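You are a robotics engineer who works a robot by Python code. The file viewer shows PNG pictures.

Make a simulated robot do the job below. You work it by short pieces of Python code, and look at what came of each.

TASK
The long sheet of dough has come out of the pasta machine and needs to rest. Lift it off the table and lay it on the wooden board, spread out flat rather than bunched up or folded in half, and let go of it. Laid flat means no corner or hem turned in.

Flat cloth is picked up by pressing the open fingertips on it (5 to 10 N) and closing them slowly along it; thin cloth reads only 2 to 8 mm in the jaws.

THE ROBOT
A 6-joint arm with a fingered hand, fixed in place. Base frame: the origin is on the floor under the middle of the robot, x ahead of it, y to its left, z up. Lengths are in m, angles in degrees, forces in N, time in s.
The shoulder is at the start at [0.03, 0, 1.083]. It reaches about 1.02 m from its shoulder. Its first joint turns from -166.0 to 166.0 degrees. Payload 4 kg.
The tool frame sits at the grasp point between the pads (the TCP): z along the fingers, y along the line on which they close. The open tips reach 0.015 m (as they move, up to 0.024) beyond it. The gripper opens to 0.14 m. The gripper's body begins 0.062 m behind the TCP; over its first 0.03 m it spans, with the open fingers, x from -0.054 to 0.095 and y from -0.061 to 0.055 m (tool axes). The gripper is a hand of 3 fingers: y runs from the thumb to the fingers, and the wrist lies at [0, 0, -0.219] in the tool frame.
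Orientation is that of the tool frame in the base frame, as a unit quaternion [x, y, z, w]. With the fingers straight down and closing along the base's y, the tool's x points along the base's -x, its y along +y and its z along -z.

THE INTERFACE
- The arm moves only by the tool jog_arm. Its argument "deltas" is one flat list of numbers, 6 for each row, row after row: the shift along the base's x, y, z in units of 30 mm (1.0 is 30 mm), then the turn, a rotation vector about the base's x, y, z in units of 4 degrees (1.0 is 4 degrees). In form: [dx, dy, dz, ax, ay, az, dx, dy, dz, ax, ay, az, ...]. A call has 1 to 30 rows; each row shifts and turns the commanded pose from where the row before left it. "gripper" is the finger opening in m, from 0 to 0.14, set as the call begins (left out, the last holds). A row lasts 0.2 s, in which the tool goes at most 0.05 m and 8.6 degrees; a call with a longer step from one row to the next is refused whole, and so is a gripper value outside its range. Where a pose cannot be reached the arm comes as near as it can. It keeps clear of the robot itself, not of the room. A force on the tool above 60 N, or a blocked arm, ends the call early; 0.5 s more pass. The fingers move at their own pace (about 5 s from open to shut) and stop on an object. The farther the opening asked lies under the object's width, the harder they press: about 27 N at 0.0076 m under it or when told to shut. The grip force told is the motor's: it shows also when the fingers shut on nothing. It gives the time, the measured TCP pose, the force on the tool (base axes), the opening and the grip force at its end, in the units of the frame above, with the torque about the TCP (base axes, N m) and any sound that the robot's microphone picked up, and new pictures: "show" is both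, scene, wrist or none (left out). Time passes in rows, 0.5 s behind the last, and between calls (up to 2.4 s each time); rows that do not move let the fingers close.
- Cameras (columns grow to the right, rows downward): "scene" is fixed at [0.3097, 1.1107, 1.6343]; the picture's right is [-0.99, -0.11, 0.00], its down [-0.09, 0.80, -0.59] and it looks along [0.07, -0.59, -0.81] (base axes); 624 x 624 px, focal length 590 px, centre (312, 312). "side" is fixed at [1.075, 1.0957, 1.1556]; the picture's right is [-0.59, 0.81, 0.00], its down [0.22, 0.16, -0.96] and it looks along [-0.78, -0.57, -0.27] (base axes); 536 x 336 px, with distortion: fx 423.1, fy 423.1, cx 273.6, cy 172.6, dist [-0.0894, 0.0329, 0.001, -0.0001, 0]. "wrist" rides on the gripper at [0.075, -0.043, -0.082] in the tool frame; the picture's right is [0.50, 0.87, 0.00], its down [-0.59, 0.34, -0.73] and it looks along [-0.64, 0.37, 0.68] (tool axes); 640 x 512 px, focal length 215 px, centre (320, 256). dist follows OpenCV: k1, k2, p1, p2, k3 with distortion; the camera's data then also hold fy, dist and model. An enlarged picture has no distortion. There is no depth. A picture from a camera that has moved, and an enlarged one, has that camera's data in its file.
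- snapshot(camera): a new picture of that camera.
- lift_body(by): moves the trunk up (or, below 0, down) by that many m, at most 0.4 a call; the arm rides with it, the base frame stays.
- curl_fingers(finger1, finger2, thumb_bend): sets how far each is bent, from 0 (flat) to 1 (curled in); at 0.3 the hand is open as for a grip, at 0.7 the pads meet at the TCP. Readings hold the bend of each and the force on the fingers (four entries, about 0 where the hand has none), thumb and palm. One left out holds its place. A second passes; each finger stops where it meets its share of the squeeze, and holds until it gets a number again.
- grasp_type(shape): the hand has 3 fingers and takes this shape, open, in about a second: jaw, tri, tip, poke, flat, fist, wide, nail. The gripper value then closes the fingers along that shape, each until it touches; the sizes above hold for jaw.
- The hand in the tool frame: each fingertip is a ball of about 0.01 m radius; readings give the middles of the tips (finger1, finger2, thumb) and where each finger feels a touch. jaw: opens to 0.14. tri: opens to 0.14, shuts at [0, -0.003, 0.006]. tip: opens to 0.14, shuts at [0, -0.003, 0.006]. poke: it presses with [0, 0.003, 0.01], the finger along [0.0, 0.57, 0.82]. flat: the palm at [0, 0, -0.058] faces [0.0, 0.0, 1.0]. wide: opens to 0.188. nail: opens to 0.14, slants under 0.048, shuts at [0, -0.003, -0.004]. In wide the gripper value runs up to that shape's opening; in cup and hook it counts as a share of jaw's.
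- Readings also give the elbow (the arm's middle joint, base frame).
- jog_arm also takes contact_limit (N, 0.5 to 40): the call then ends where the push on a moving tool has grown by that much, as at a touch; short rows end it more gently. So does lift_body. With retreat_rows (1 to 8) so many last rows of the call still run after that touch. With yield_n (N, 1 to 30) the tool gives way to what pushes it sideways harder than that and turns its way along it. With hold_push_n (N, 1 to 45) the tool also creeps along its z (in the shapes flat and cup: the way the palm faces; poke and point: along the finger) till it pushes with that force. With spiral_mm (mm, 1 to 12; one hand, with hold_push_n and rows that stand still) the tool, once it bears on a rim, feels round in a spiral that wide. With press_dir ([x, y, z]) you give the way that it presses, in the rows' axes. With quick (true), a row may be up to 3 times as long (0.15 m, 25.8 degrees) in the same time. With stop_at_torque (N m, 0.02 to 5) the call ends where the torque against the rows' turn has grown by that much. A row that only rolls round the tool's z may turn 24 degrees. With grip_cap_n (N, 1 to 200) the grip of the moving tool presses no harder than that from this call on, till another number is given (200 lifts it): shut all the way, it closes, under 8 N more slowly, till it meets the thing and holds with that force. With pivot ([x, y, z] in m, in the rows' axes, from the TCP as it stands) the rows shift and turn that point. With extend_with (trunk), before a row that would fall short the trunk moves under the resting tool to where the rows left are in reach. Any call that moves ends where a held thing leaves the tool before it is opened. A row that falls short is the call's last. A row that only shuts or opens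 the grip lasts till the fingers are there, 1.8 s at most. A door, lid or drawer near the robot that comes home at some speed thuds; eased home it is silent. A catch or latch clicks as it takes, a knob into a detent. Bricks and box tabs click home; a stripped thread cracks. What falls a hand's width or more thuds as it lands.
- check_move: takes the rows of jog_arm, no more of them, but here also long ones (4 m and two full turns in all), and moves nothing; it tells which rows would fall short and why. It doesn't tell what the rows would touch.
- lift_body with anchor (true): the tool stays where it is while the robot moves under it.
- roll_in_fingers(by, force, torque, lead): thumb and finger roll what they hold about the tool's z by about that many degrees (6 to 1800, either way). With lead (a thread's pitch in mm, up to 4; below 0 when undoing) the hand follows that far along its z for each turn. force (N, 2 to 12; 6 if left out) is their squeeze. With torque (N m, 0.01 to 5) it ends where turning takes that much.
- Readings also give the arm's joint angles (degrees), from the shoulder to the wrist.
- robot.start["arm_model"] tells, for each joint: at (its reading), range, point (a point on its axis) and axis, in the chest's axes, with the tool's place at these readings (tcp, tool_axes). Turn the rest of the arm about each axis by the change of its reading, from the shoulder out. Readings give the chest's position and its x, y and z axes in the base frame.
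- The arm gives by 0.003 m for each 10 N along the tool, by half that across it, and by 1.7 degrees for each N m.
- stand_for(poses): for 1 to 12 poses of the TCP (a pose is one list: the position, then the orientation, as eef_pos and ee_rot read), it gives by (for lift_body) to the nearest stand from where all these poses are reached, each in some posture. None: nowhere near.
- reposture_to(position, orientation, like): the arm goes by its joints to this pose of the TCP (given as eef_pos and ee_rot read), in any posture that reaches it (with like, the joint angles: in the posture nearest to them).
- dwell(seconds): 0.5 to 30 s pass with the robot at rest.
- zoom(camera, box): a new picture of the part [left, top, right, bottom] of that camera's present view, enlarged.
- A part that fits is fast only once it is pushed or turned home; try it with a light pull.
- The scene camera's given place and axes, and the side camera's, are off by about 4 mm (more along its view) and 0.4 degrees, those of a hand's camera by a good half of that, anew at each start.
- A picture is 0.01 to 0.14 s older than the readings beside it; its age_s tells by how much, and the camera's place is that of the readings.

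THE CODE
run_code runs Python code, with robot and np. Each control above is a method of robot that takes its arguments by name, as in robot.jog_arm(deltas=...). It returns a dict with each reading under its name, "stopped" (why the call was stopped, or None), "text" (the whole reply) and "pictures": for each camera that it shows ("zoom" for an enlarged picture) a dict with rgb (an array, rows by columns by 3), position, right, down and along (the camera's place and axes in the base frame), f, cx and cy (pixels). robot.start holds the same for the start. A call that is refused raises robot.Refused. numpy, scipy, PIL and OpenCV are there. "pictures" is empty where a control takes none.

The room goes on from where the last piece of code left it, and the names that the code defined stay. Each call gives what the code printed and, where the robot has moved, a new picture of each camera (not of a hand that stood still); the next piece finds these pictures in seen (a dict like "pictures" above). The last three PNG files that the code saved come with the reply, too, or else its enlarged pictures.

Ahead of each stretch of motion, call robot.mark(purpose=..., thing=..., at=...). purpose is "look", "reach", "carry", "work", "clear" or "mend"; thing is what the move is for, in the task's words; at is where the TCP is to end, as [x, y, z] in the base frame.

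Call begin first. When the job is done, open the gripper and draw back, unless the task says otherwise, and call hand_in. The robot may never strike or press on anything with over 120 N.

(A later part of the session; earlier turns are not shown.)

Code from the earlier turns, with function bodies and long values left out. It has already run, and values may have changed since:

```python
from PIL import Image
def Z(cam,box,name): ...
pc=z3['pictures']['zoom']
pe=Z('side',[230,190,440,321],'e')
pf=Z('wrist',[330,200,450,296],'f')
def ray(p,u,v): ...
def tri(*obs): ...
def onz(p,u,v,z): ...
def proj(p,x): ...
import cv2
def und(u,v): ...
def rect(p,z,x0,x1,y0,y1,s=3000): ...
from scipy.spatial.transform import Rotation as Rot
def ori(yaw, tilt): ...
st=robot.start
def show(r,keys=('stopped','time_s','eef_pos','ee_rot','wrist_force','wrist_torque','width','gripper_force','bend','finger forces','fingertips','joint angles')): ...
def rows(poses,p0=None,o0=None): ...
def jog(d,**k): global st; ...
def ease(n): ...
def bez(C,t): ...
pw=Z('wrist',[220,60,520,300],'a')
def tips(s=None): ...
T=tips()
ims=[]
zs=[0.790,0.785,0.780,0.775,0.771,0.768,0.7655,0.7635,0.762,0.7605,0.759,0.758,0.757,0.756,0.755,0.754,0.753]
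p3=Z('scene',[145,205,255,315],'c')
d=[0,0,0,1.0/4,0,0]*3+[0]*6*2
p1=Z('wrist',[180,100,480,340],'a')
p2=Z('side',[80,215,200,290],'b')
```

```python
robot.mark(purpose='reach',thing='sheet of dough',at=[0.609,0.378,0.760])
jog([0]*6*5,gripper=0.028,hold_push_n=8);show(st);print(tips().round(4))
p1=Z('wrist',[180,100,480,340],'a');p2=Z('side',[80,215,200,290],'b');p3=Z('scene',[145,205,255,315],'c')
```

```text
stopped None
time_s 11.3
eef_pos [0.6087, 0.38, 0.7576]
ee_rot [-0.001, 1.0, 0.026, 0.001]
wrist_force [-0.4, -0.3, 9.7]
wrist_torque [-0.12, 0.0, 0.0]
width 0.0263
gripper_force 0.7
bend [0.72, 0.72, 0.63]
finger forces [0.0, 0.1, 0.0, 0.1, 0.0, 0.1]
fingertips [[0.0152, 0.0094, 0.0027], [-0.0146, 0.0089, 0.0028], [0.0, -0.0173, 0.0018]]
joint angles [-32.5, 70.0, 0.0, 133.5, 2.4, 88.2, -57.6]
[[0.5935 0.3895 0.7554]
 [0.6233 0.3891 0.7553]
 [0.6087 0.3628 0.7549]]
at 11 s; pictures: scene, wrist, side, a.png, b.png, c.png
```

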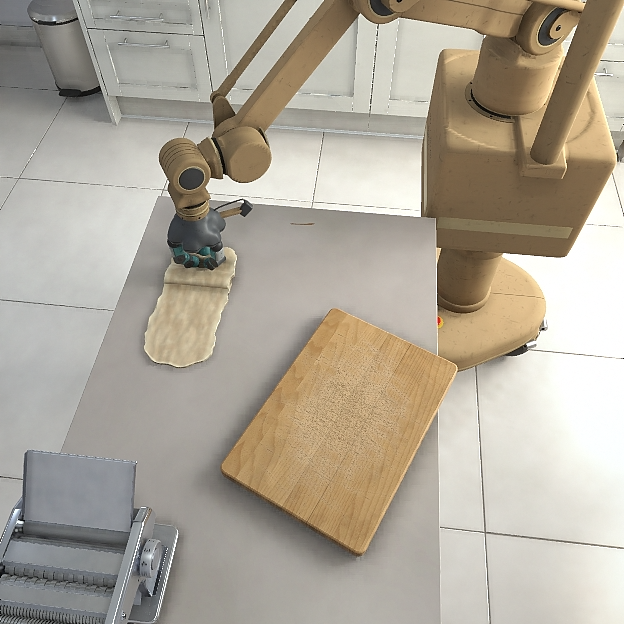

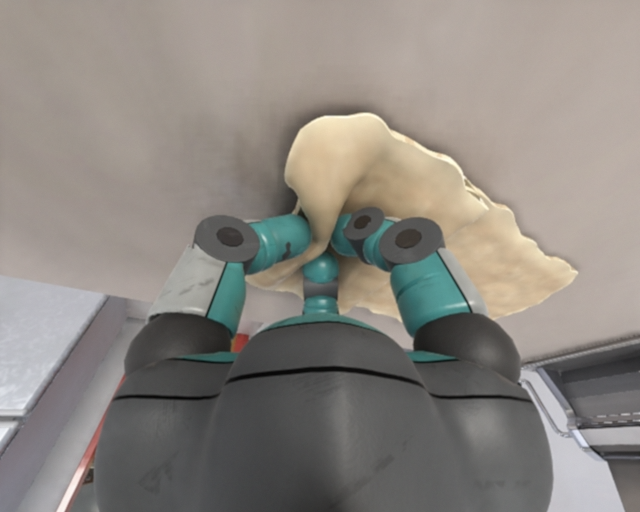

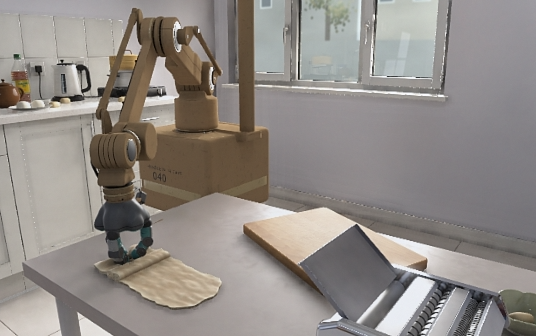

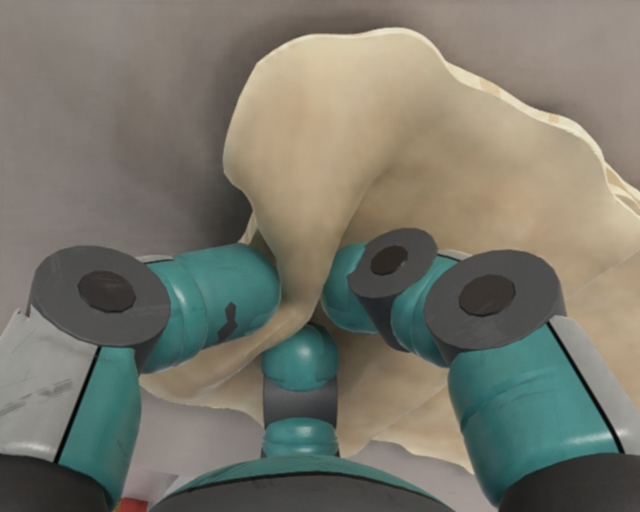

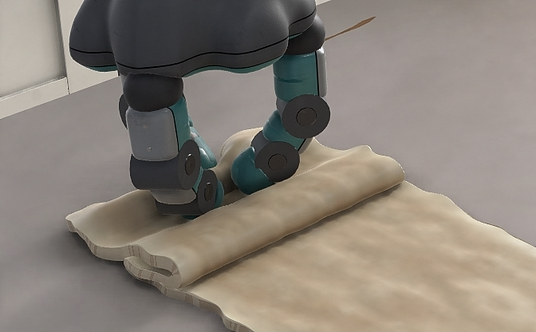

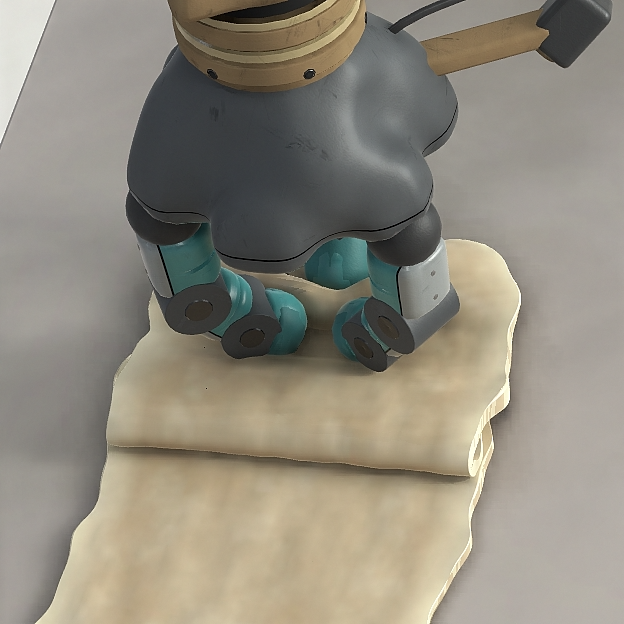

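```python
jog([0]*6*6,gripper=0.0,hold_push_n=6);show(st);print(tips().round(4))
p1=Z('wrist',[180,100,480,340],'a');p2=Z('side',[80,215,200,290],'b');p3=Z('scene',[145,205,255,315],'c')
```

```text
stopped None
time_s 12.9
eef_pos [0.6091, 0.3799, 0.7551]
ee_rot [0.0, 1.0, 0.025, 0.002]
wrist_force [-0.1, -1.2, 6.0]
wrist_torque [-0.09, 0.03, 0.01]
width 0.0247
gripper_force 26.6
bend [0.75, 0.76, 0.63]
finger forces [0.0, 0.0, 0.0, 0.1, 0.0, 0.0]
fingertips [[0.0115, 0.0062, 0.0], [-0.0109, 0.0062, 0.0004], [-0.0005, -0.0148, 0.0]]
joint angles [-32.4, 70.2, 0.0, 133.6, 2.4, 88.3, -57.7]
[[0.5976 0.3861 0.7554]
 [0.62   0.3861 0.7551]
 [0.6096 0.3651 0.7544]]
at 13 s; pictures: scene, wrist, side, a.png, b.png, c.png
```

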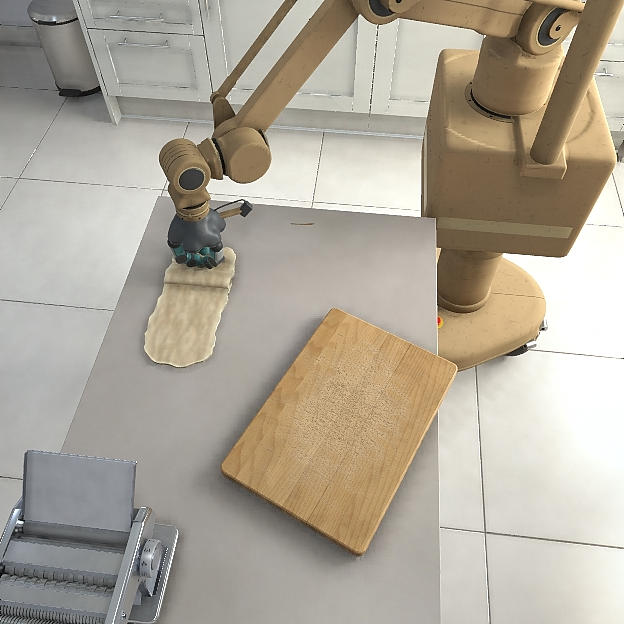

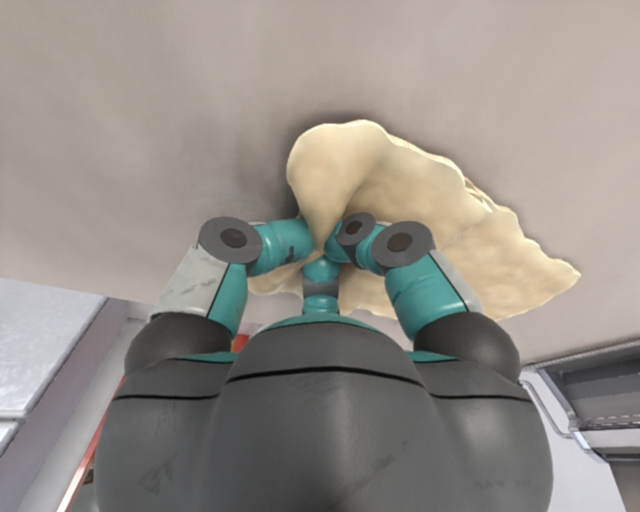

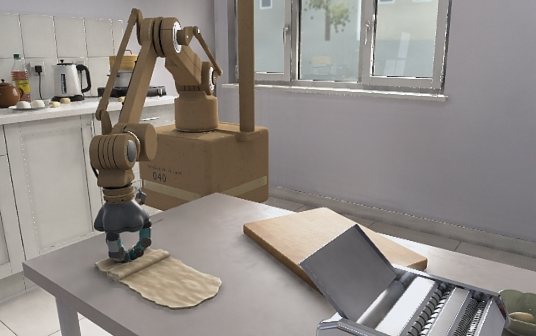

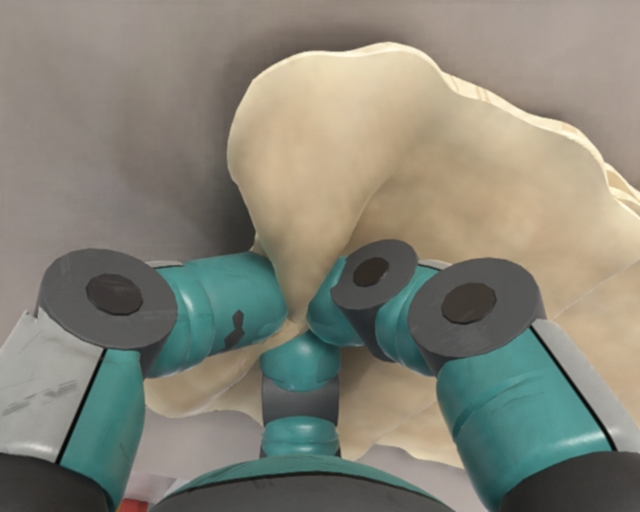

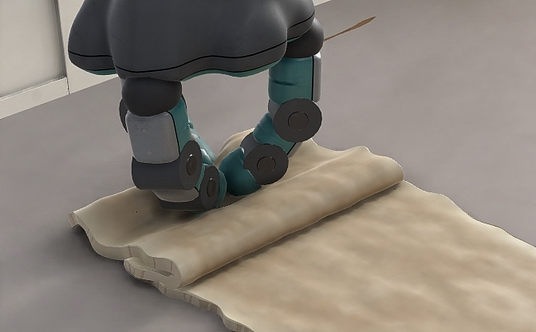

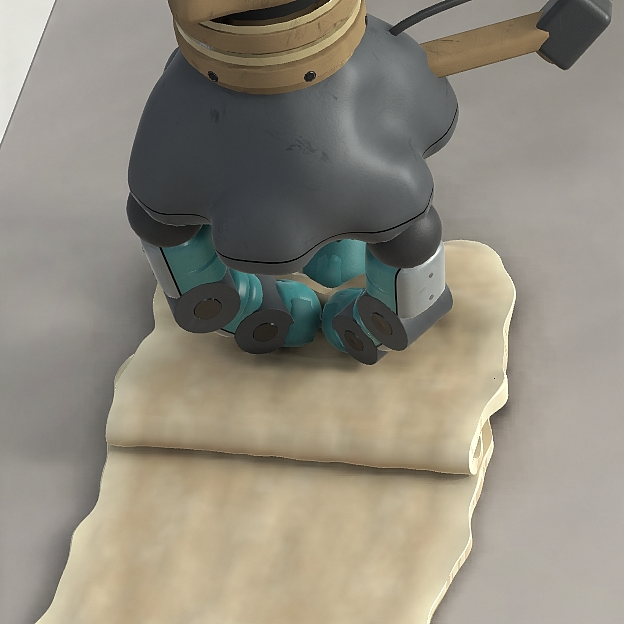

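```python
for t in (40,45,50,53,56,60):
    print(t,robot.check_move(deltas=rows([([0.55,0.5,1.1],ori(-10,t/2)),([0.375,0.84,1.10],ori(-23.5,t))]))['text'][:200])
robot.mark(purpose='carry',thing='sheet of dough',at=[0.606,0.395,0.90])
P0=np.array(st['eef_pos'])
d=rows([(bez([P0,P0+[0,-0.003,0.07],[0.606,0.395,0.90]],t),ori(0,3+5*t*t)) for t in ease(14)])
jog(d);show(st);print(tips().round(4))
p1=Z('wrist',[180,100,480,340],'a');p2=Z('side',[40,175,250,307],'b');p3=Z('scene',[105,180,295,370],'c')
```

```text
40 every row is in reach
fingertips at the last pose, as now bent (base frame): [[0.367, 0.848, 1.103], [0.387, 0.839, 1.103], [0.37, 0.829, 1.09]]
45 every row is in reach
fingertips at the last pose, as now bent (base frame): [[0.367, 0.848, 1.103], [0.387, 0.839, 1.103], [0.371, 0.83, 1.089]]
50 every row is in reach
fingertips at the last pose, as now bent (base frame): [[0.366, 0.847, 1.104], [0.387, 0.839, 1.104], [0.371, 0.831, 1.088]]
53 every row is in reach
fingertips at the last pose, as now bent (base frame): [[0.366, 0.847, 1.104], [0.386, 0.838, 1.104], [0.371, 0.831, 1.087]]
56 every row is in reach
fingertips at the last pose, as now bent (base frame): [[0.366, 0.847, 1.104], [0.386, 0.838, 1.104], [0.372, 0.832, 1.087]]
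60 every row is in reach
fingertips at the last pose, as now bent (base frame): [[0.366, 0.847, 1.104], [0.386, 0.838, 1.104], [0.372, 0.833, 1.086]]
stopped None
time_s 16.1
eef_pos [0.6061, 0.3956, 0.8985]
ee_rot [0.0, 0.997, 0.071, -0.002]
wrist_force [-0.2, -0.1, -0.8]
wrist_torque [-0.04, 0.02, -0.01]
width 0.0243
gripper_force 27.1
bend [0.75, 0.76, 0.63]
finger forces [0.0, 0.1, 0.0, 0.0, 0.0, 0.0]
fingertips [[0.0115, 0.0062, 0.0], [-0.0109, 0.0062, 0.0004], [-0.0005, -0.0148, 0.0]]
joint angles [-32.2, 54.6, 0.0, 121.9, 7.0, 85.8, -58.0]
[[0.5946 0.4017 0.8994]
 [0.617  0.4018 0.8989]
 [0.6066 0.3809 0.8964]]
at 16 s; pictures: scene, wrist, side, a.png, b.png, c.png
```

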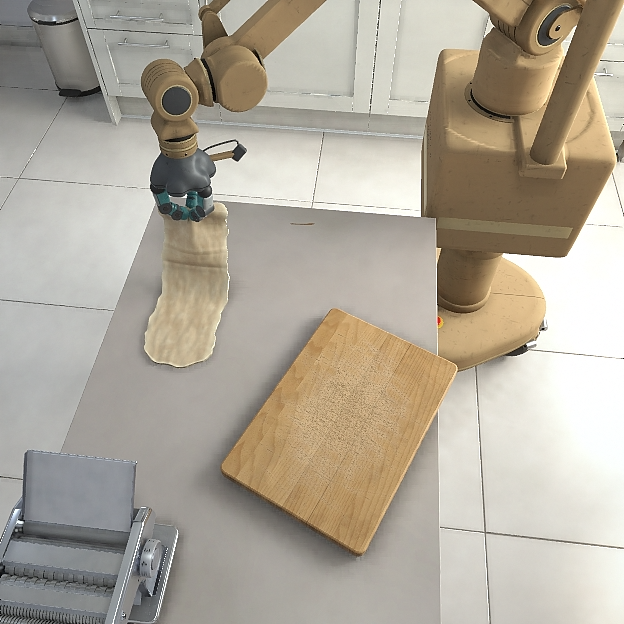

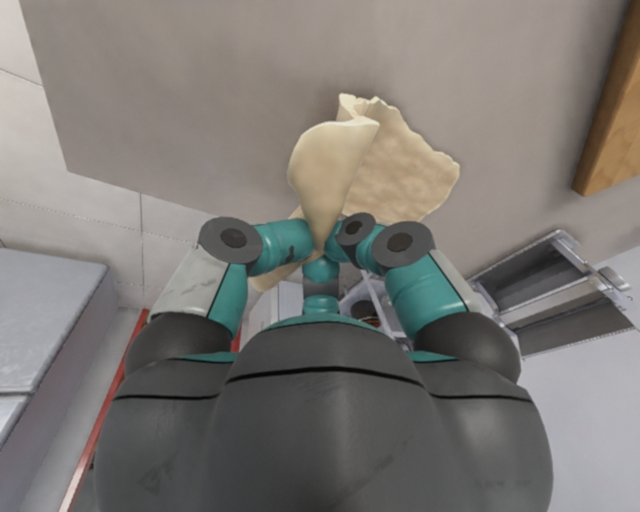

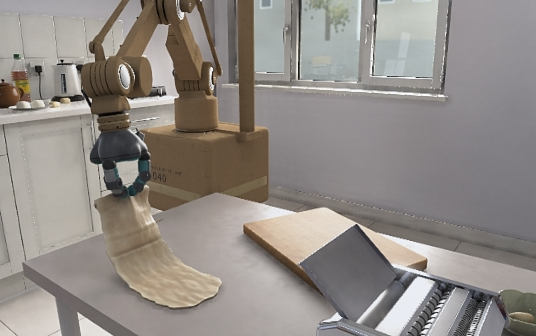

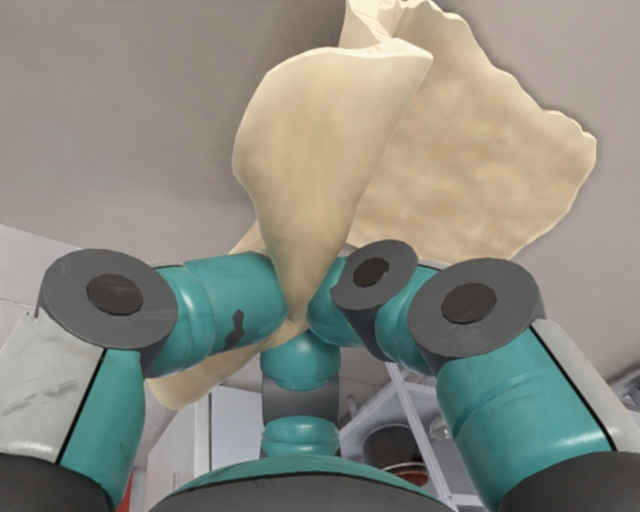

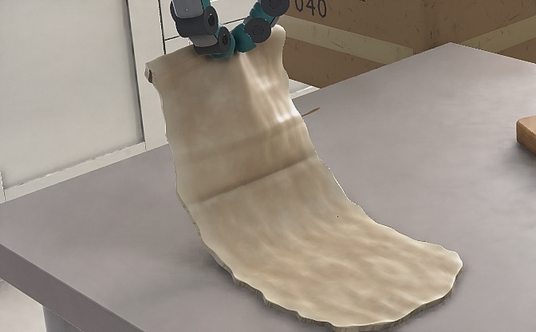

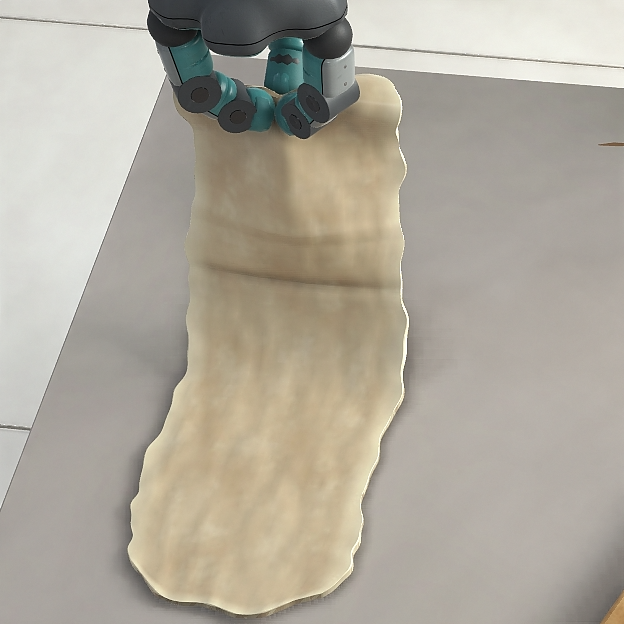

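```python
pk=Z('wrist',[540,0,640,80],'a');pl=Z('wrist',[540,130,640,210],'b')
print(onz(seen['wrist'],572,186,0.76))
ims=[rect(p,0.76,0.08,0.52,0.44,0.92,1400) for p in (pc,pe)]
Image.fromarray(np.hstack(ims)).save('r.png')
P0=np.array(st['eef_pos'])
for tl in (32,35,38,41):
    path=[(bez([P0,[0.606,0.43,1.03],[0.60,0.54,1.16],[0.50,0.68,1.135],[0.372,0.835,1.11]],t),ori(-23.5*t**2,8+(tl-8)*t**1.2)) for t in ease(30)]
    print(tl,robot.check_move(deltas=rows(path))['text'][:300])
print(np.array([p for p,o in path]).round(3))
```

```text
[0.4884 0.7532 0.76  ]
32 would fall short: row 25, 26, 27, 29 (row 25: the arm is stretched; short by 0.019 m and 1.0 degrees; the last pose is in reach with the trunk moved by 0.1 m; with extend_with the robot looks for a place from which the rows are in reach)
fingertips at the last pose, as now bent (base frame): [[0.364
35 would fall short: row 28 (row 28: the arm is stretched; short by 0.014 m and 1.0 degrees; the last pose is in reach with the trunk moved by 0.05 m; with extend_with the robot looks for a place from which the rows are in reach)
fingertips at the last pose, as now bent (base frame): [[0.364, 0.843, 1.
38 every row is in reach
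fingertips at the last pose, as now bent (base frame): [[0.364, 0.843, 1.114], [0.384, 0.834, 1.115], [0.367, 0.823, 1.102]]
41 every row is in reach
fingertips at the last pose, as now bent (base frame): [[0.364, 0.842, 1.115], [0.384, 0.834, 1.115], [0.368, 0.824, 1.101]]
[[0.606 0.396 0.9  ]
 [0.606 0.397 0.905]
 [0.606 0.4   0.913]
 [0.606 0.403 0.924]
 [0.606 0.408 0.937]
 [0.605 0.415 0.952]
 [0.605 0.423 0.969]
 [0.603 0.433 0.987]
 [0.601 0.445 1.006]
 [0.598 0.459 1.025]
 [0.594 0.475 1.043]
 [0.589 0.493 1.06 ]
 [0.582 0.513 1.076]
 [0.573 0.534 1.09 ]
 [0.563 0.557 1.102]
 [0.551 0.581 1.111]
 [0.537 0.606 1.118]
 [0.522 0.631 1.123]
 [0.506 0.656 1.126]
 [0.49  0.681 1.127]
 [0.472 0.706 1.126]
 [0.455 0.729 1.124]
 [0.439 0.751 1.122]
 [0.423 0.772 1.12 ]
 [0.409 0.79  1.117]
 [0.396 0.805 1.115]
 [0.386 0.818 1.113]
 [0.378 0.827 1.111]
 [0.374 0.833 1.11 ]
 [0.372 0.835 1.11 ]]
at 16 s; pictures: scene, wrist, side, a.png, b.png, r.png
```

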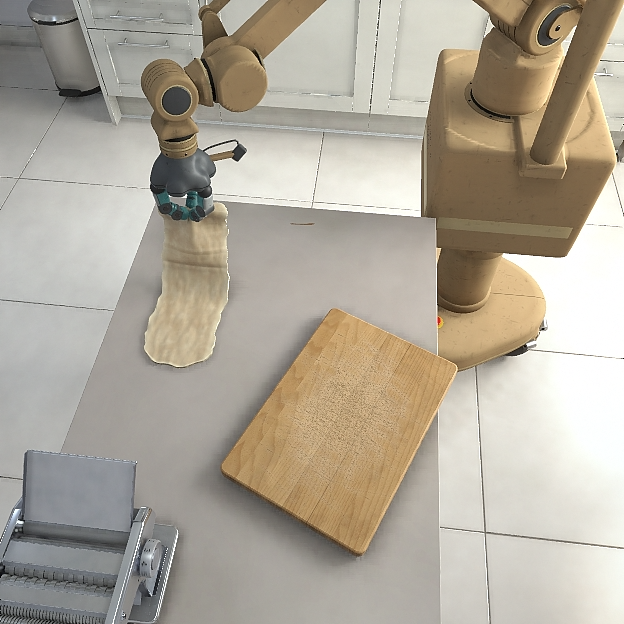

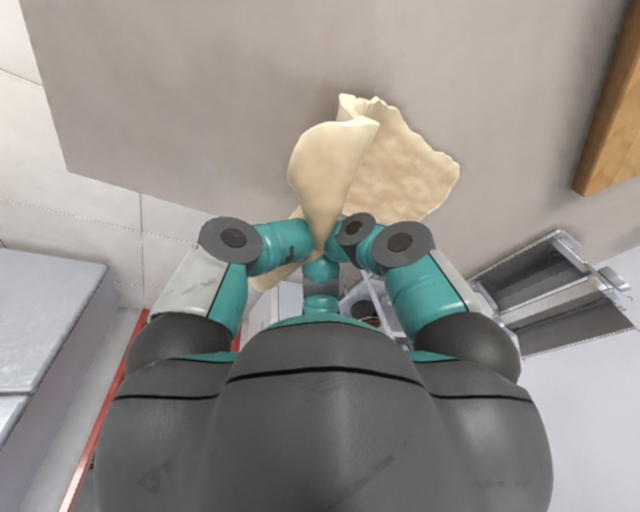

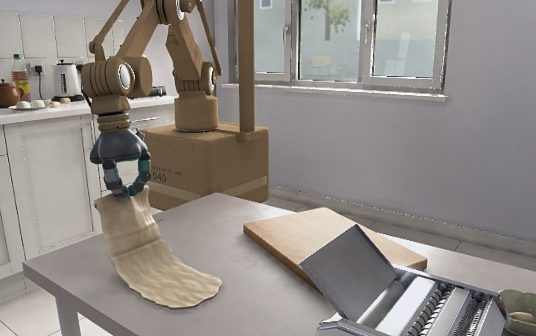

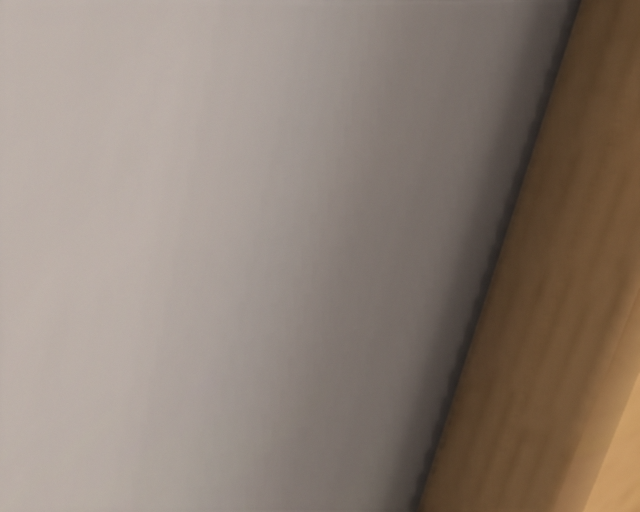

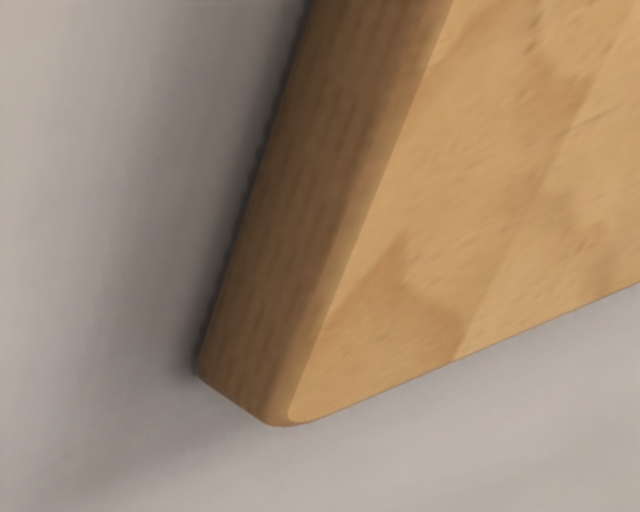

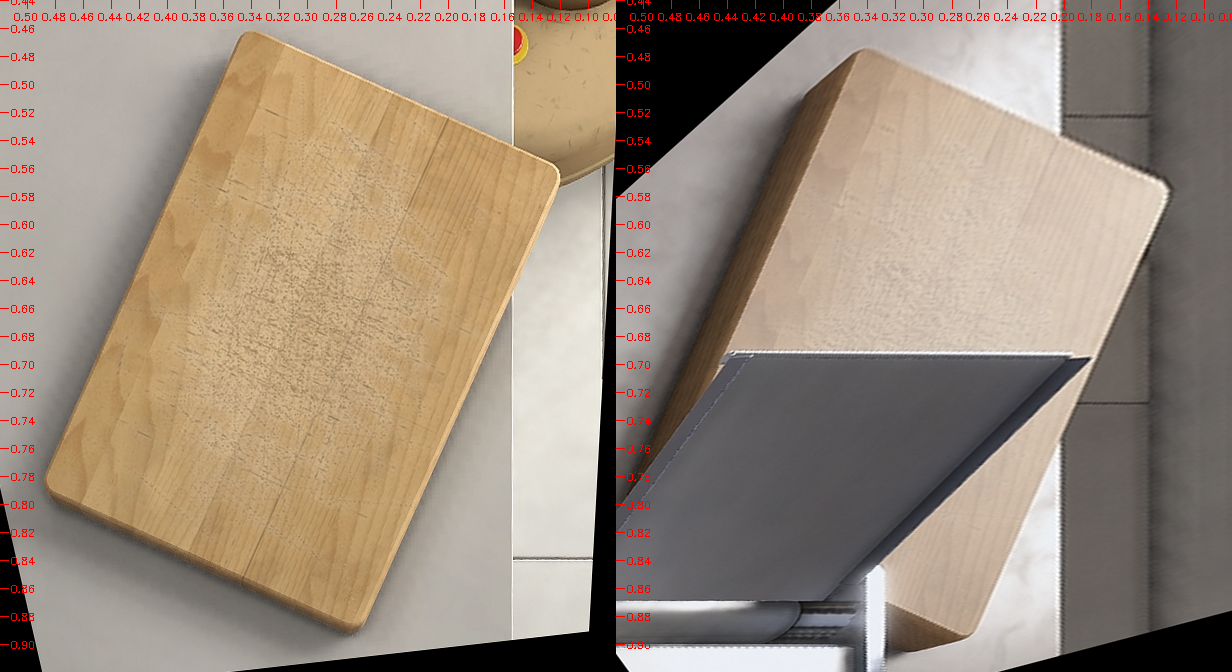

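```python
print(onz(pl,197,372,0.74),onz(pl,275,425,0.76),onz(pl,275,425,0.762))
goal=[0.373,0.845,1.112]
path=[(bez([P0,[0.606,0.43,1.03],[0.60,0.54,1.16],[0.50,0.68,1.135],goal],t),ori(-23.6*t**2,8+(42-8)*t**1.2)) for t in ease(30)]
c=robot.check_move(deltas=rows(path))['text'];print(c)
if c.startswith('every'):
    robot.mark(purpose='carry',thing='sheet of dough',at=goal)
    jog(rows(path));show(st);print(tips().round(4))
    p1=Z('wrist',[180,60,480,300],'a');p2=Z('side',[200,40,536,290],'b');p3=Z('scene',[130,280,440,590],'c')
```

```text
[0.4868 0.7949 0.74  ] [0.4866 0.797  0.76  ] [0.487  0.7928 0.762 ]
every row is in reach
fingertips at the last pose, as now bent (base frame): [[0.365, 0.852, 1.117], [0.385, 0.843, 1.117], [0.369, 0.834, 1.103]]
stopped None
time_s 23.3
eef_pos [0.3732, 0.844, 1.1125]
ee_rot [0.19, 0.915, 0.349, 0.075]
wrist_force [-0.4, -0.5, -2.0]
wrist_torque [-0.06, -0.04, 0.02]
width 0.024
gripper_force 26.8
bend [0.75, 0.75, 0.63]
finger forces [0.0, 0.1, 0.0, 0.0, 0.0, 0.1]
fingertips [[0.0097, 0.0058, 0.0002], [-0.01, 0.0063, 0.0004], [-0.0005, -0.0148, 0.0]]
joint angles [-68.2, 65.2, 0.0, 83.1, -1.9, 48.2, 2.5]
[[0.3661 0.852  1.1162]
 [0.3843 0.8446 1.1164]
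 [0.3693 0.8337 1.1026]]
at 24 s; pictures: scene, wrist, side, a.png, b.png, c.png
```

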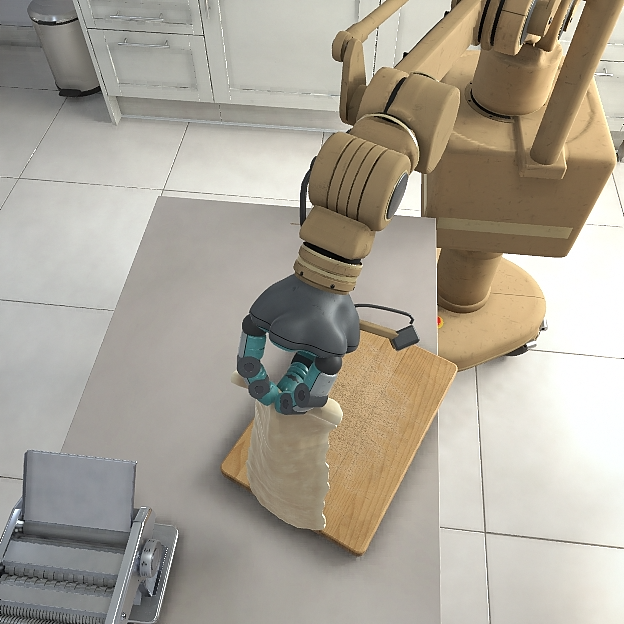

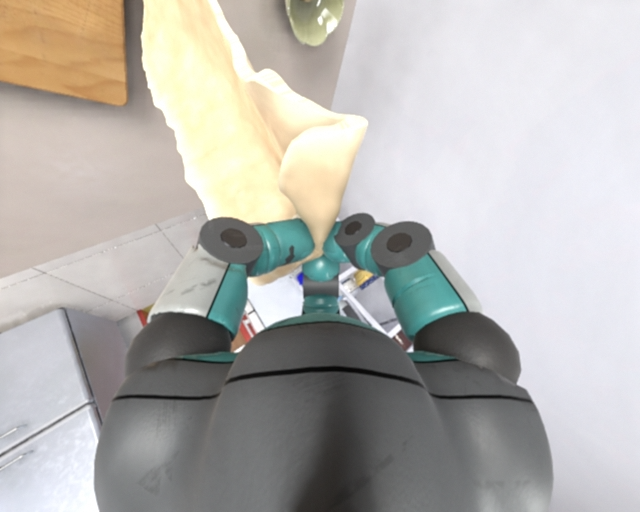

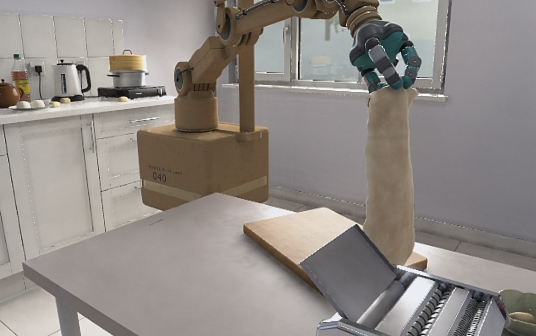

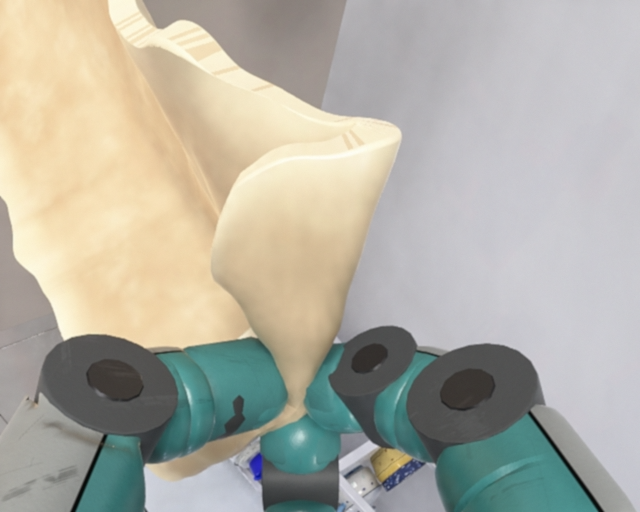

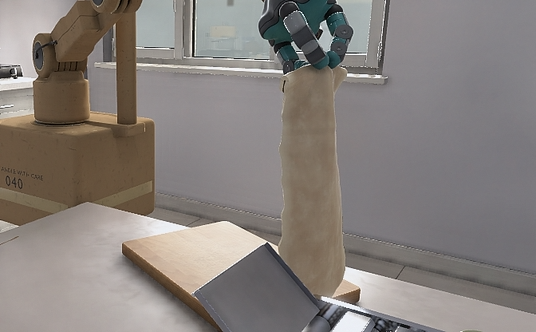

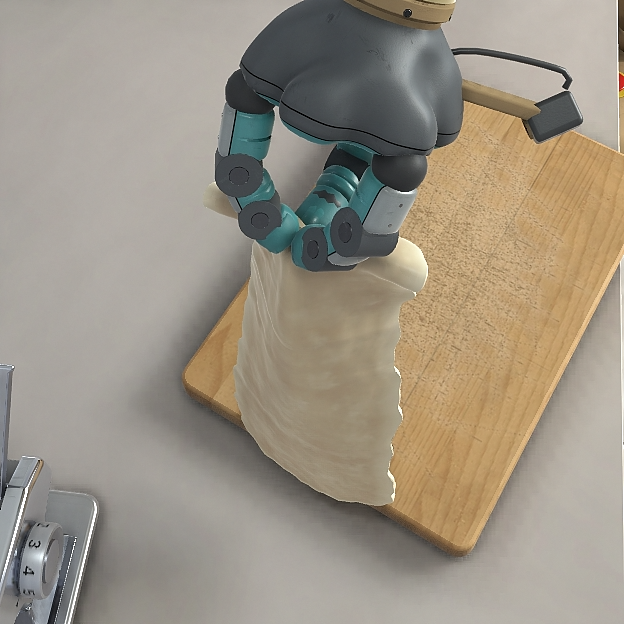

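```python
p2=Z('side',[345,210,445,273],'b');p3=Z('scene',[230,440,350,560],'c');p1=Z('wrist',[60,0,260,160],'a')
U=np.array([np.sin(np.radians(23.6)),np.cos(np.radians(23.6)),0]);V=np.array([U[1],-U[0],0]);C=np.array([0.302,0.683,0])
def B(s,v,z): return C+U*s+V*v+[0,0,z]
def sv(P): return np.array([(np.array(P)-C)@U,(np.array(P)-C)@V,P[2]]).round(4)
print(sv(st['eef_pos']))
for z in (0.76,0.78,0.80): print(z,proj(p2,B(0.176,0,z)),proj(p3,B(0.176,0,z)+[0.002,-0.009,0]))
print(sv(onz(seen['wrist'],127,106,0.76)))
```

```text
[1.7600e-01 8.0000e-04 1.1125e+00]
0.76 [208.95133282 323.70575211] [309.00372687 352.82121268]
0.78 [212.83016367 274.3426311 ] [306.78836284 329.7050778 ]
0.8 [216.76193631 224.30575759] [304.48777917 305.69972171]
[0.1791 0.1253 0.76  ]
at 26 s; pictures: b.png, c.png, a.png
```

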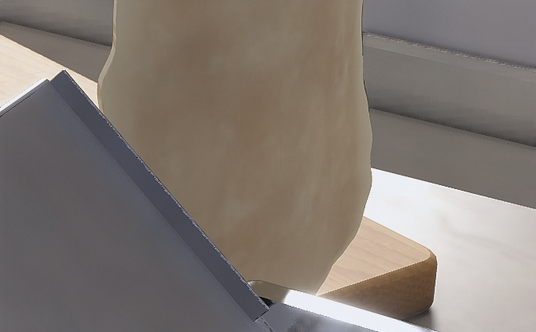

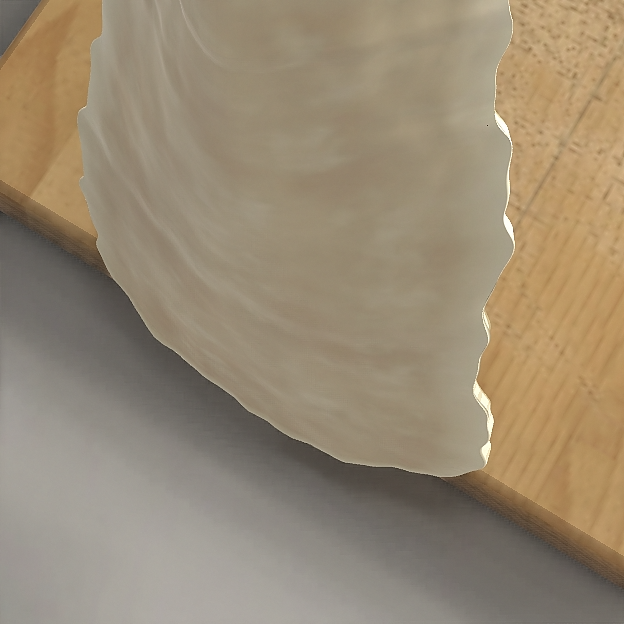

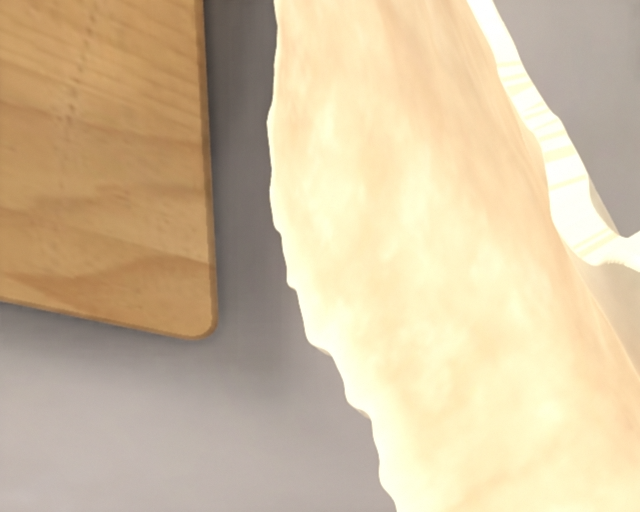

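```python
np.set_printoptions(suppress=True)
for z in (0.775,0.785,0.795):
    print(z,'wrist',sv(onz(p1,276,20,z)),sv(onz(p1,268,120,z)),'scene',sv(onz(p3,250,410,z)+[-0.002,0.008,0]),'side',sv(onz(p2,252,281,z)))
q3=Z('scene',[230,440,350,560],'c');q1=Z('wrist',[60,0,260,160],'a')
print(np.abs(q3['rgb'].astype(int)-p3['rgb']).mean())
```

```text
0.775 wrist [0.1972 0.0091 0.775 ] [0.1946 0.037  0.775 ] scene [0.2005 0.0034 0.775 ] side [ 0.1802 -0.0159  0.775 ]
0.785 wrist [0.1943 0.0068 0.785 ] [0.1917 0.034  0.785 ] scene [0.2028 0.0014 0.785 ] side [ 0.1935 -0.0012  0.785 ]
0.795 wrist [0.1913 0.0046 0.795 ] [0.1889 0.031  0.795 ] scene [ 0.2052 -0.0006  0.795 ] side [0.2069 0.0135 0.795 ]
0.8190532201950471
at 26 s; pictures: c.png, a.png
```

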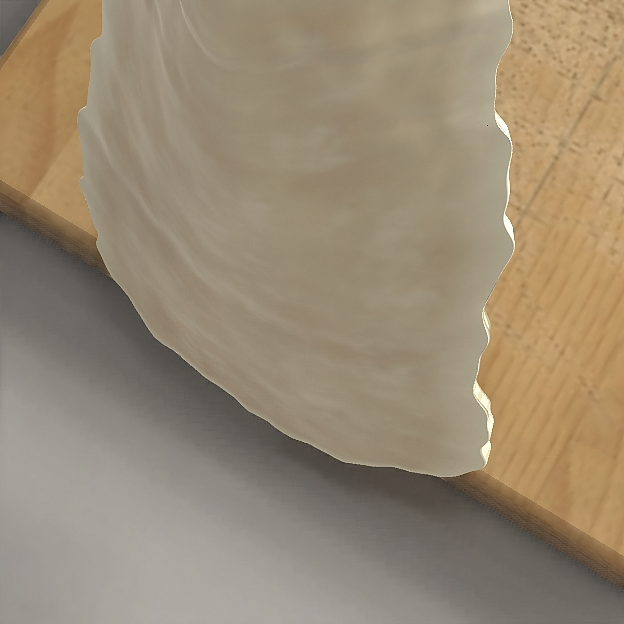

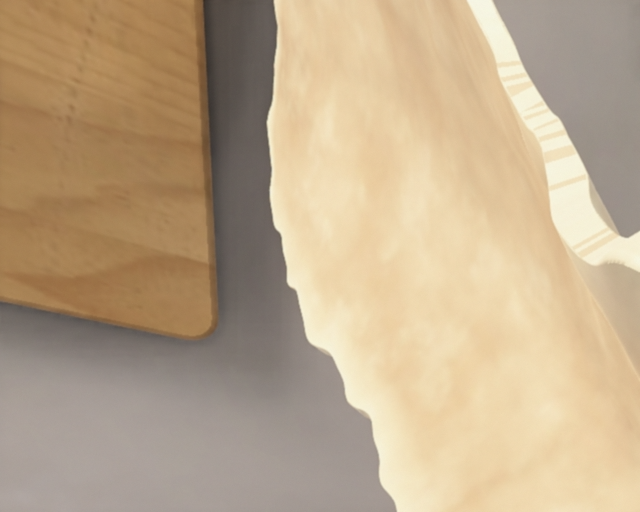

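```python
from scipy.interpolate import PchipInterpolator as PI
K=np.array([(0.176,1.1125,42),(0.168,1.090,40),(0.147,1.075,36),(0.112,1.057,30),(0.057,1.012,21),(0.008,0.962,13),(-0.031,0.917,6),(-0.076,0.862,0)])
a=np.r_[0,np.cumsum(np.linalg.norm(np.diff(K[:,:2],axis=0),axis=1))];F=PI(a/a[-1],K)
path=[(B(s,0,z),ori(-23.6,tl)) for s,z,tl in F(ease(30))]
c=robot.check_move(deltas=rows(path))['text'];print(c)
if c.startswith('every'):
    robot.mark(purpose='carry',thing='sheet of dough',at=list(B(-0.143,0,0.778)))
    jog(rows(path));show(st);print(tips().round(4))
    p1=Z('wrist',[180,60,480,300],'a');p2=Z('side',[230,160,440,292],'b');p3=Z('scene',[200,290,480,570],'c')
```

```text
every row is in reach
fingertips at the last pose, as now bent (base frame): [[0.264, 0.623, 0.862], [0.283, 0.614, 0.861], [0.265, 0.599, 0.862]]
stopped None
time_s 32.1
eef_pos [0.2712, 0.6137, 0.863]
ee_rot [0.204, 0.979, 0.003, 0.001]
wrist_force [-0.2, 0.7, -0.7]
wrist_torque [0.06, 0.0, 0.03]
width 0.0218
gripper_force 26.5
bend [0.75, 0.75, 0.63]
finger forces [0.1, 0.0, 0.0, 0.0, 0.0, 0.0]
fingertips [[0.0097, 0.0058, 0.0002], [-0.01, 0.0063, 0.0004], [0.0001, -0.0146, 0.0013]]
joint angles [-68.5, 54.5, 0.0, 129.0, 0.0, 89.6, 2.1]
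[[0.2646 0.6229 0.8628]
 [0.2829 0.6155 0.8626]
 [0.2653 0.6004 0.8616]]
at 32 s; pictures: scene, wrist, side, a.png, b.png, c.png
```

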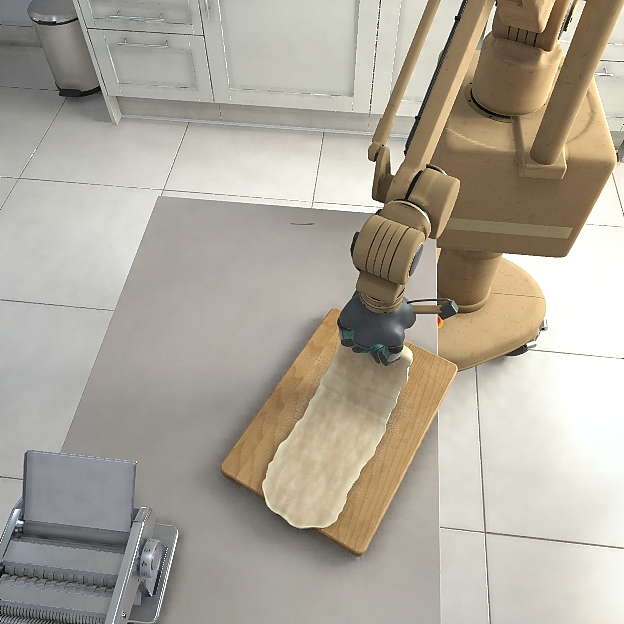

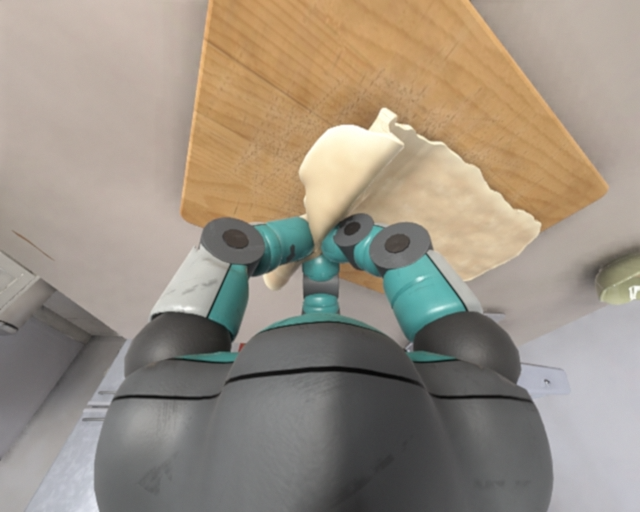

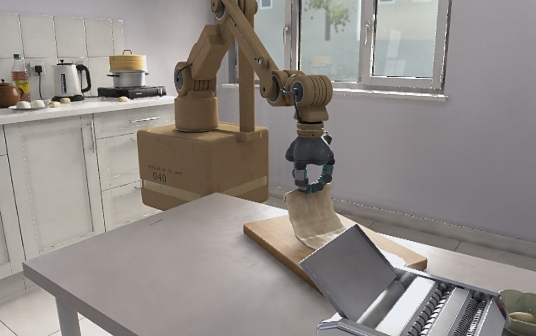

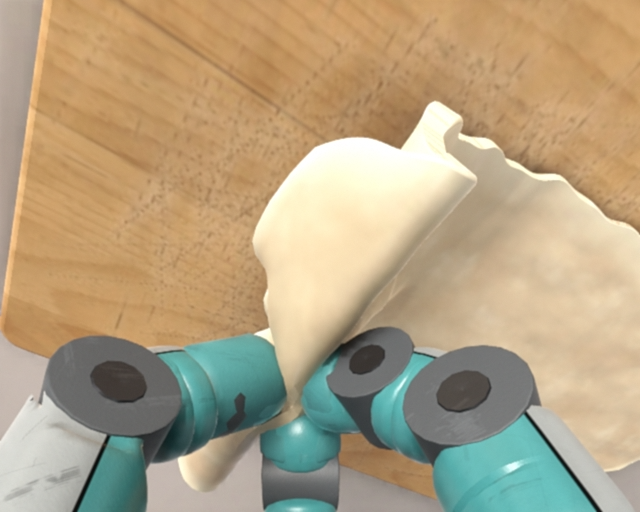

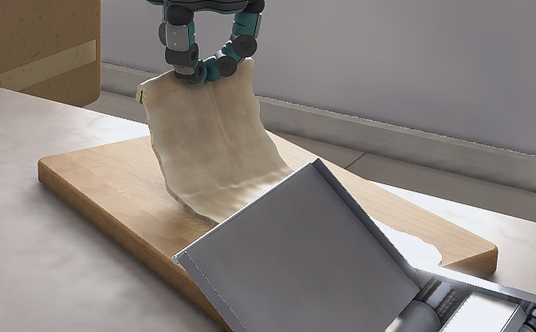

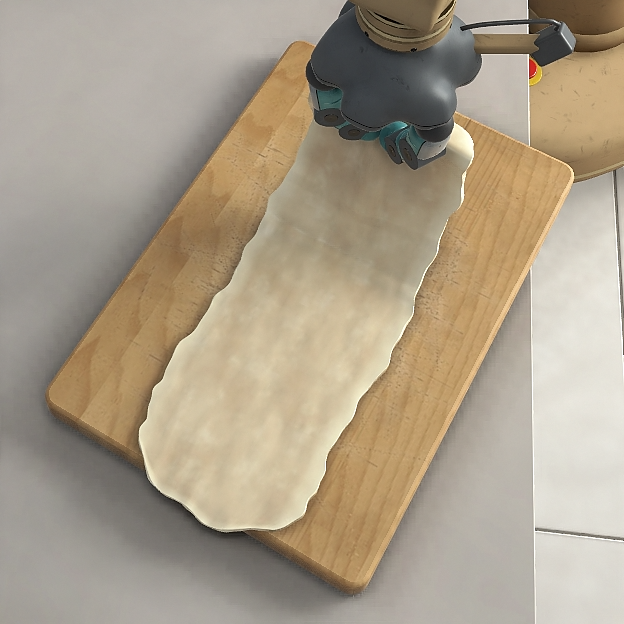

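```python
print('tail',sv(onz(p3,215,530,0.765)+[-0.002,0.008,0]),'edge',sv(onz(p3,250,533,0.76)+[-0.002,0.008,0]))
K=np.array([(-0.076,0.863,0),(-0.110,0.826,-5),(-0.143,0.800,-10)])
a=np.r_[0,np.cumsum(np.linalg.norm(np.diff(K[:,:2],axis=0),axis=1))];F=PI(a/a[-1],K)
path=[(B(s,0,z),ori(-23.6,tl)) for s,z,tl in F(ease(11))]
jog(rows(path));show(st);print(tips().round(4))
p1=Z('wrist',[180,60,480,300],'a');p2=Z('side',[245,180,345,243],'b');p3=Z('scene',[200,290,480,570],'c')
```

```text
tail [ 0.1957 -0.0243  0.765 ] edge [ 0.1848 -0.0441  0.76  ]
stopped None
time_s 34.7
eef_pos [0.2446, 0.5514, 0.7997]
ee_rot [0.206, 0.974, -0.088, -0.019]
wrist_force [-0.7, 0.6, 0.1]
wrist_torque [0.02, -0.03, 0.05]
width 0.0218
gripper_force 26.9
bend [0.76, 0.75, 0.63]
finger forces [0.0, 0.1, 0.0, 0.1, 0.0, 0.1]
fingertips [[0.0097, 0.0058, 0.0002], [-0.01, 0.0063, 0.0004], [0.0006, -0.0155, 0.0017]]
joint angles [-68.6, 58.8, 0.0, 139.4, 0.4, 100.2, 2.5]
[[0.238  0.5605 0.7985]
 [0.2562 0.553  0.7982]
 [0.2378 0.5374 0.8008]]
at 35 s; pictures: scene, wrist, side, a.png, b.png, c.png
```

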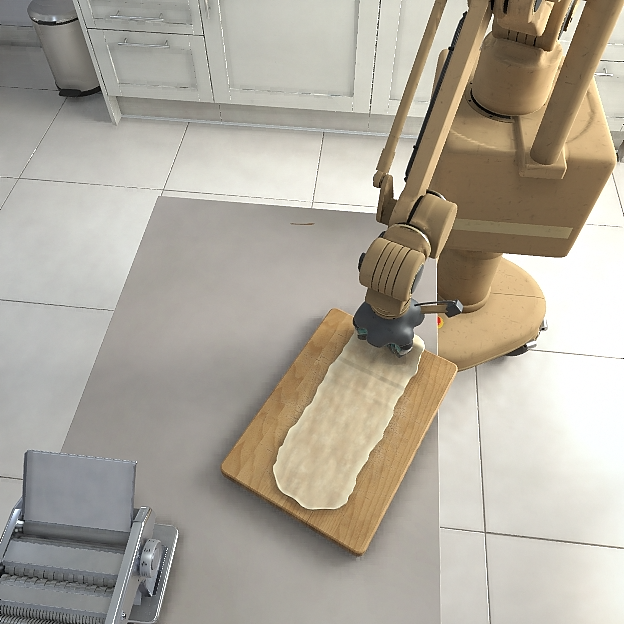

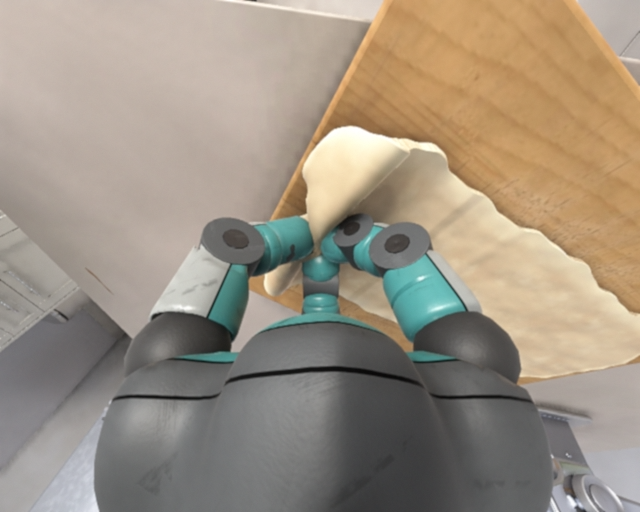

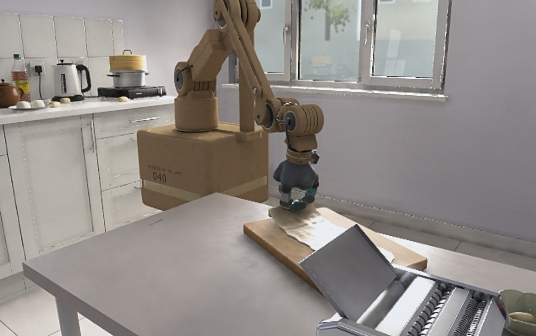

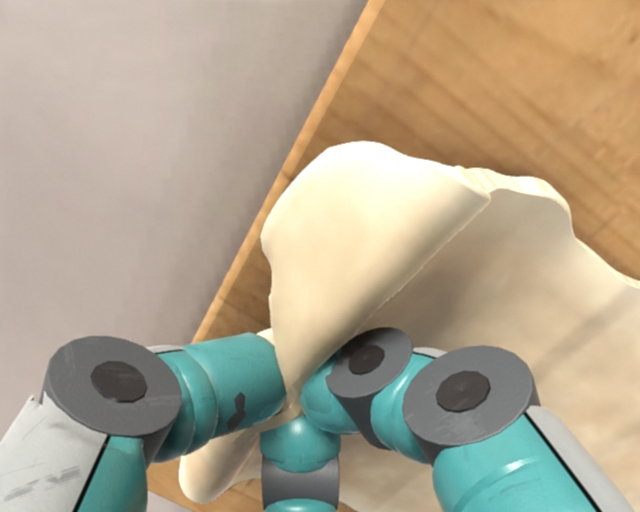

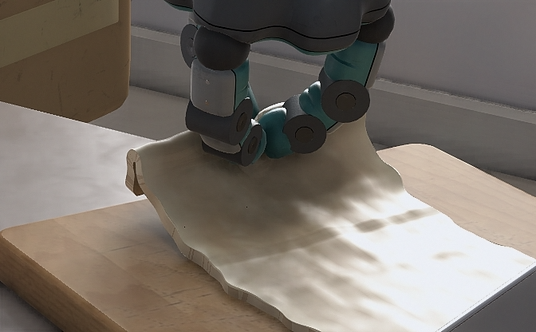

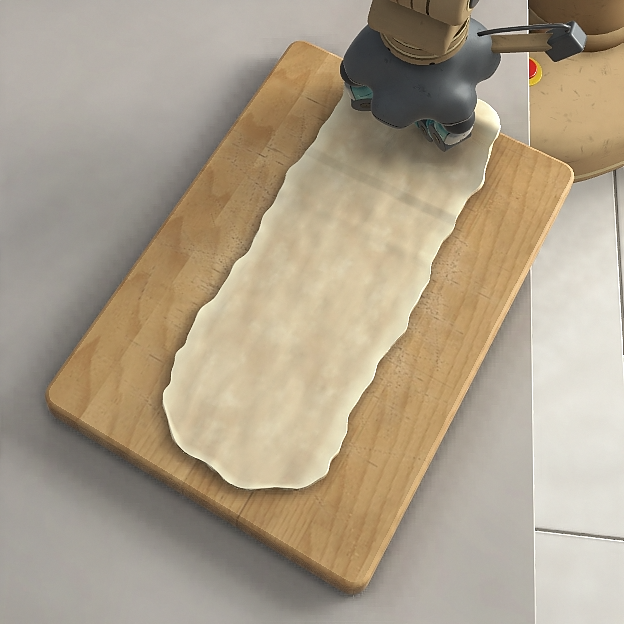

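```python
print('tail',sv(onz(p3,240,487,0.765)+[-0.002,0.008,0]))
p2=Z('side',[260,198,305,226],'b');p1=Z('wrist',[235,210,345,298],'a');p3=Z('scene',[335,300,440,405],'c')
print(proj(p2,st['eef_pos']))
for s in (-0.143,-0.16,-0.18):
    print(s,[proj(p2,B(s,0.058,z)).round(0) for z in (0.80,0.78,0.76)],[proj(p1,B(s,0.058,z)).round(0) for z in (0.80,0.78,0.76)])
```

```text
tail [ 0.1638 -0.0243  0.765 ]
[393.09332519  67.01265569]
-0.143 [array([156., 115.]), array([156., 207.]), array([156., 297.])] [array([288., 527.]), array([329., 408.]), array([363., 308.])]
-0.16 [array([115.,  90.]), array([115., 181.]), array([115., 271.])] [array([164., 470.]), array([216., 353.]), array([260., 255.])]
-0.18 [array([68., 62.]), array([ 68., 152.]), array([ 68., 240.])] [array([  9., 398.]), array([ 77., 284.]), array([133., 190.])]
at 35 s; pictures: b.png, a.png, c.png
```

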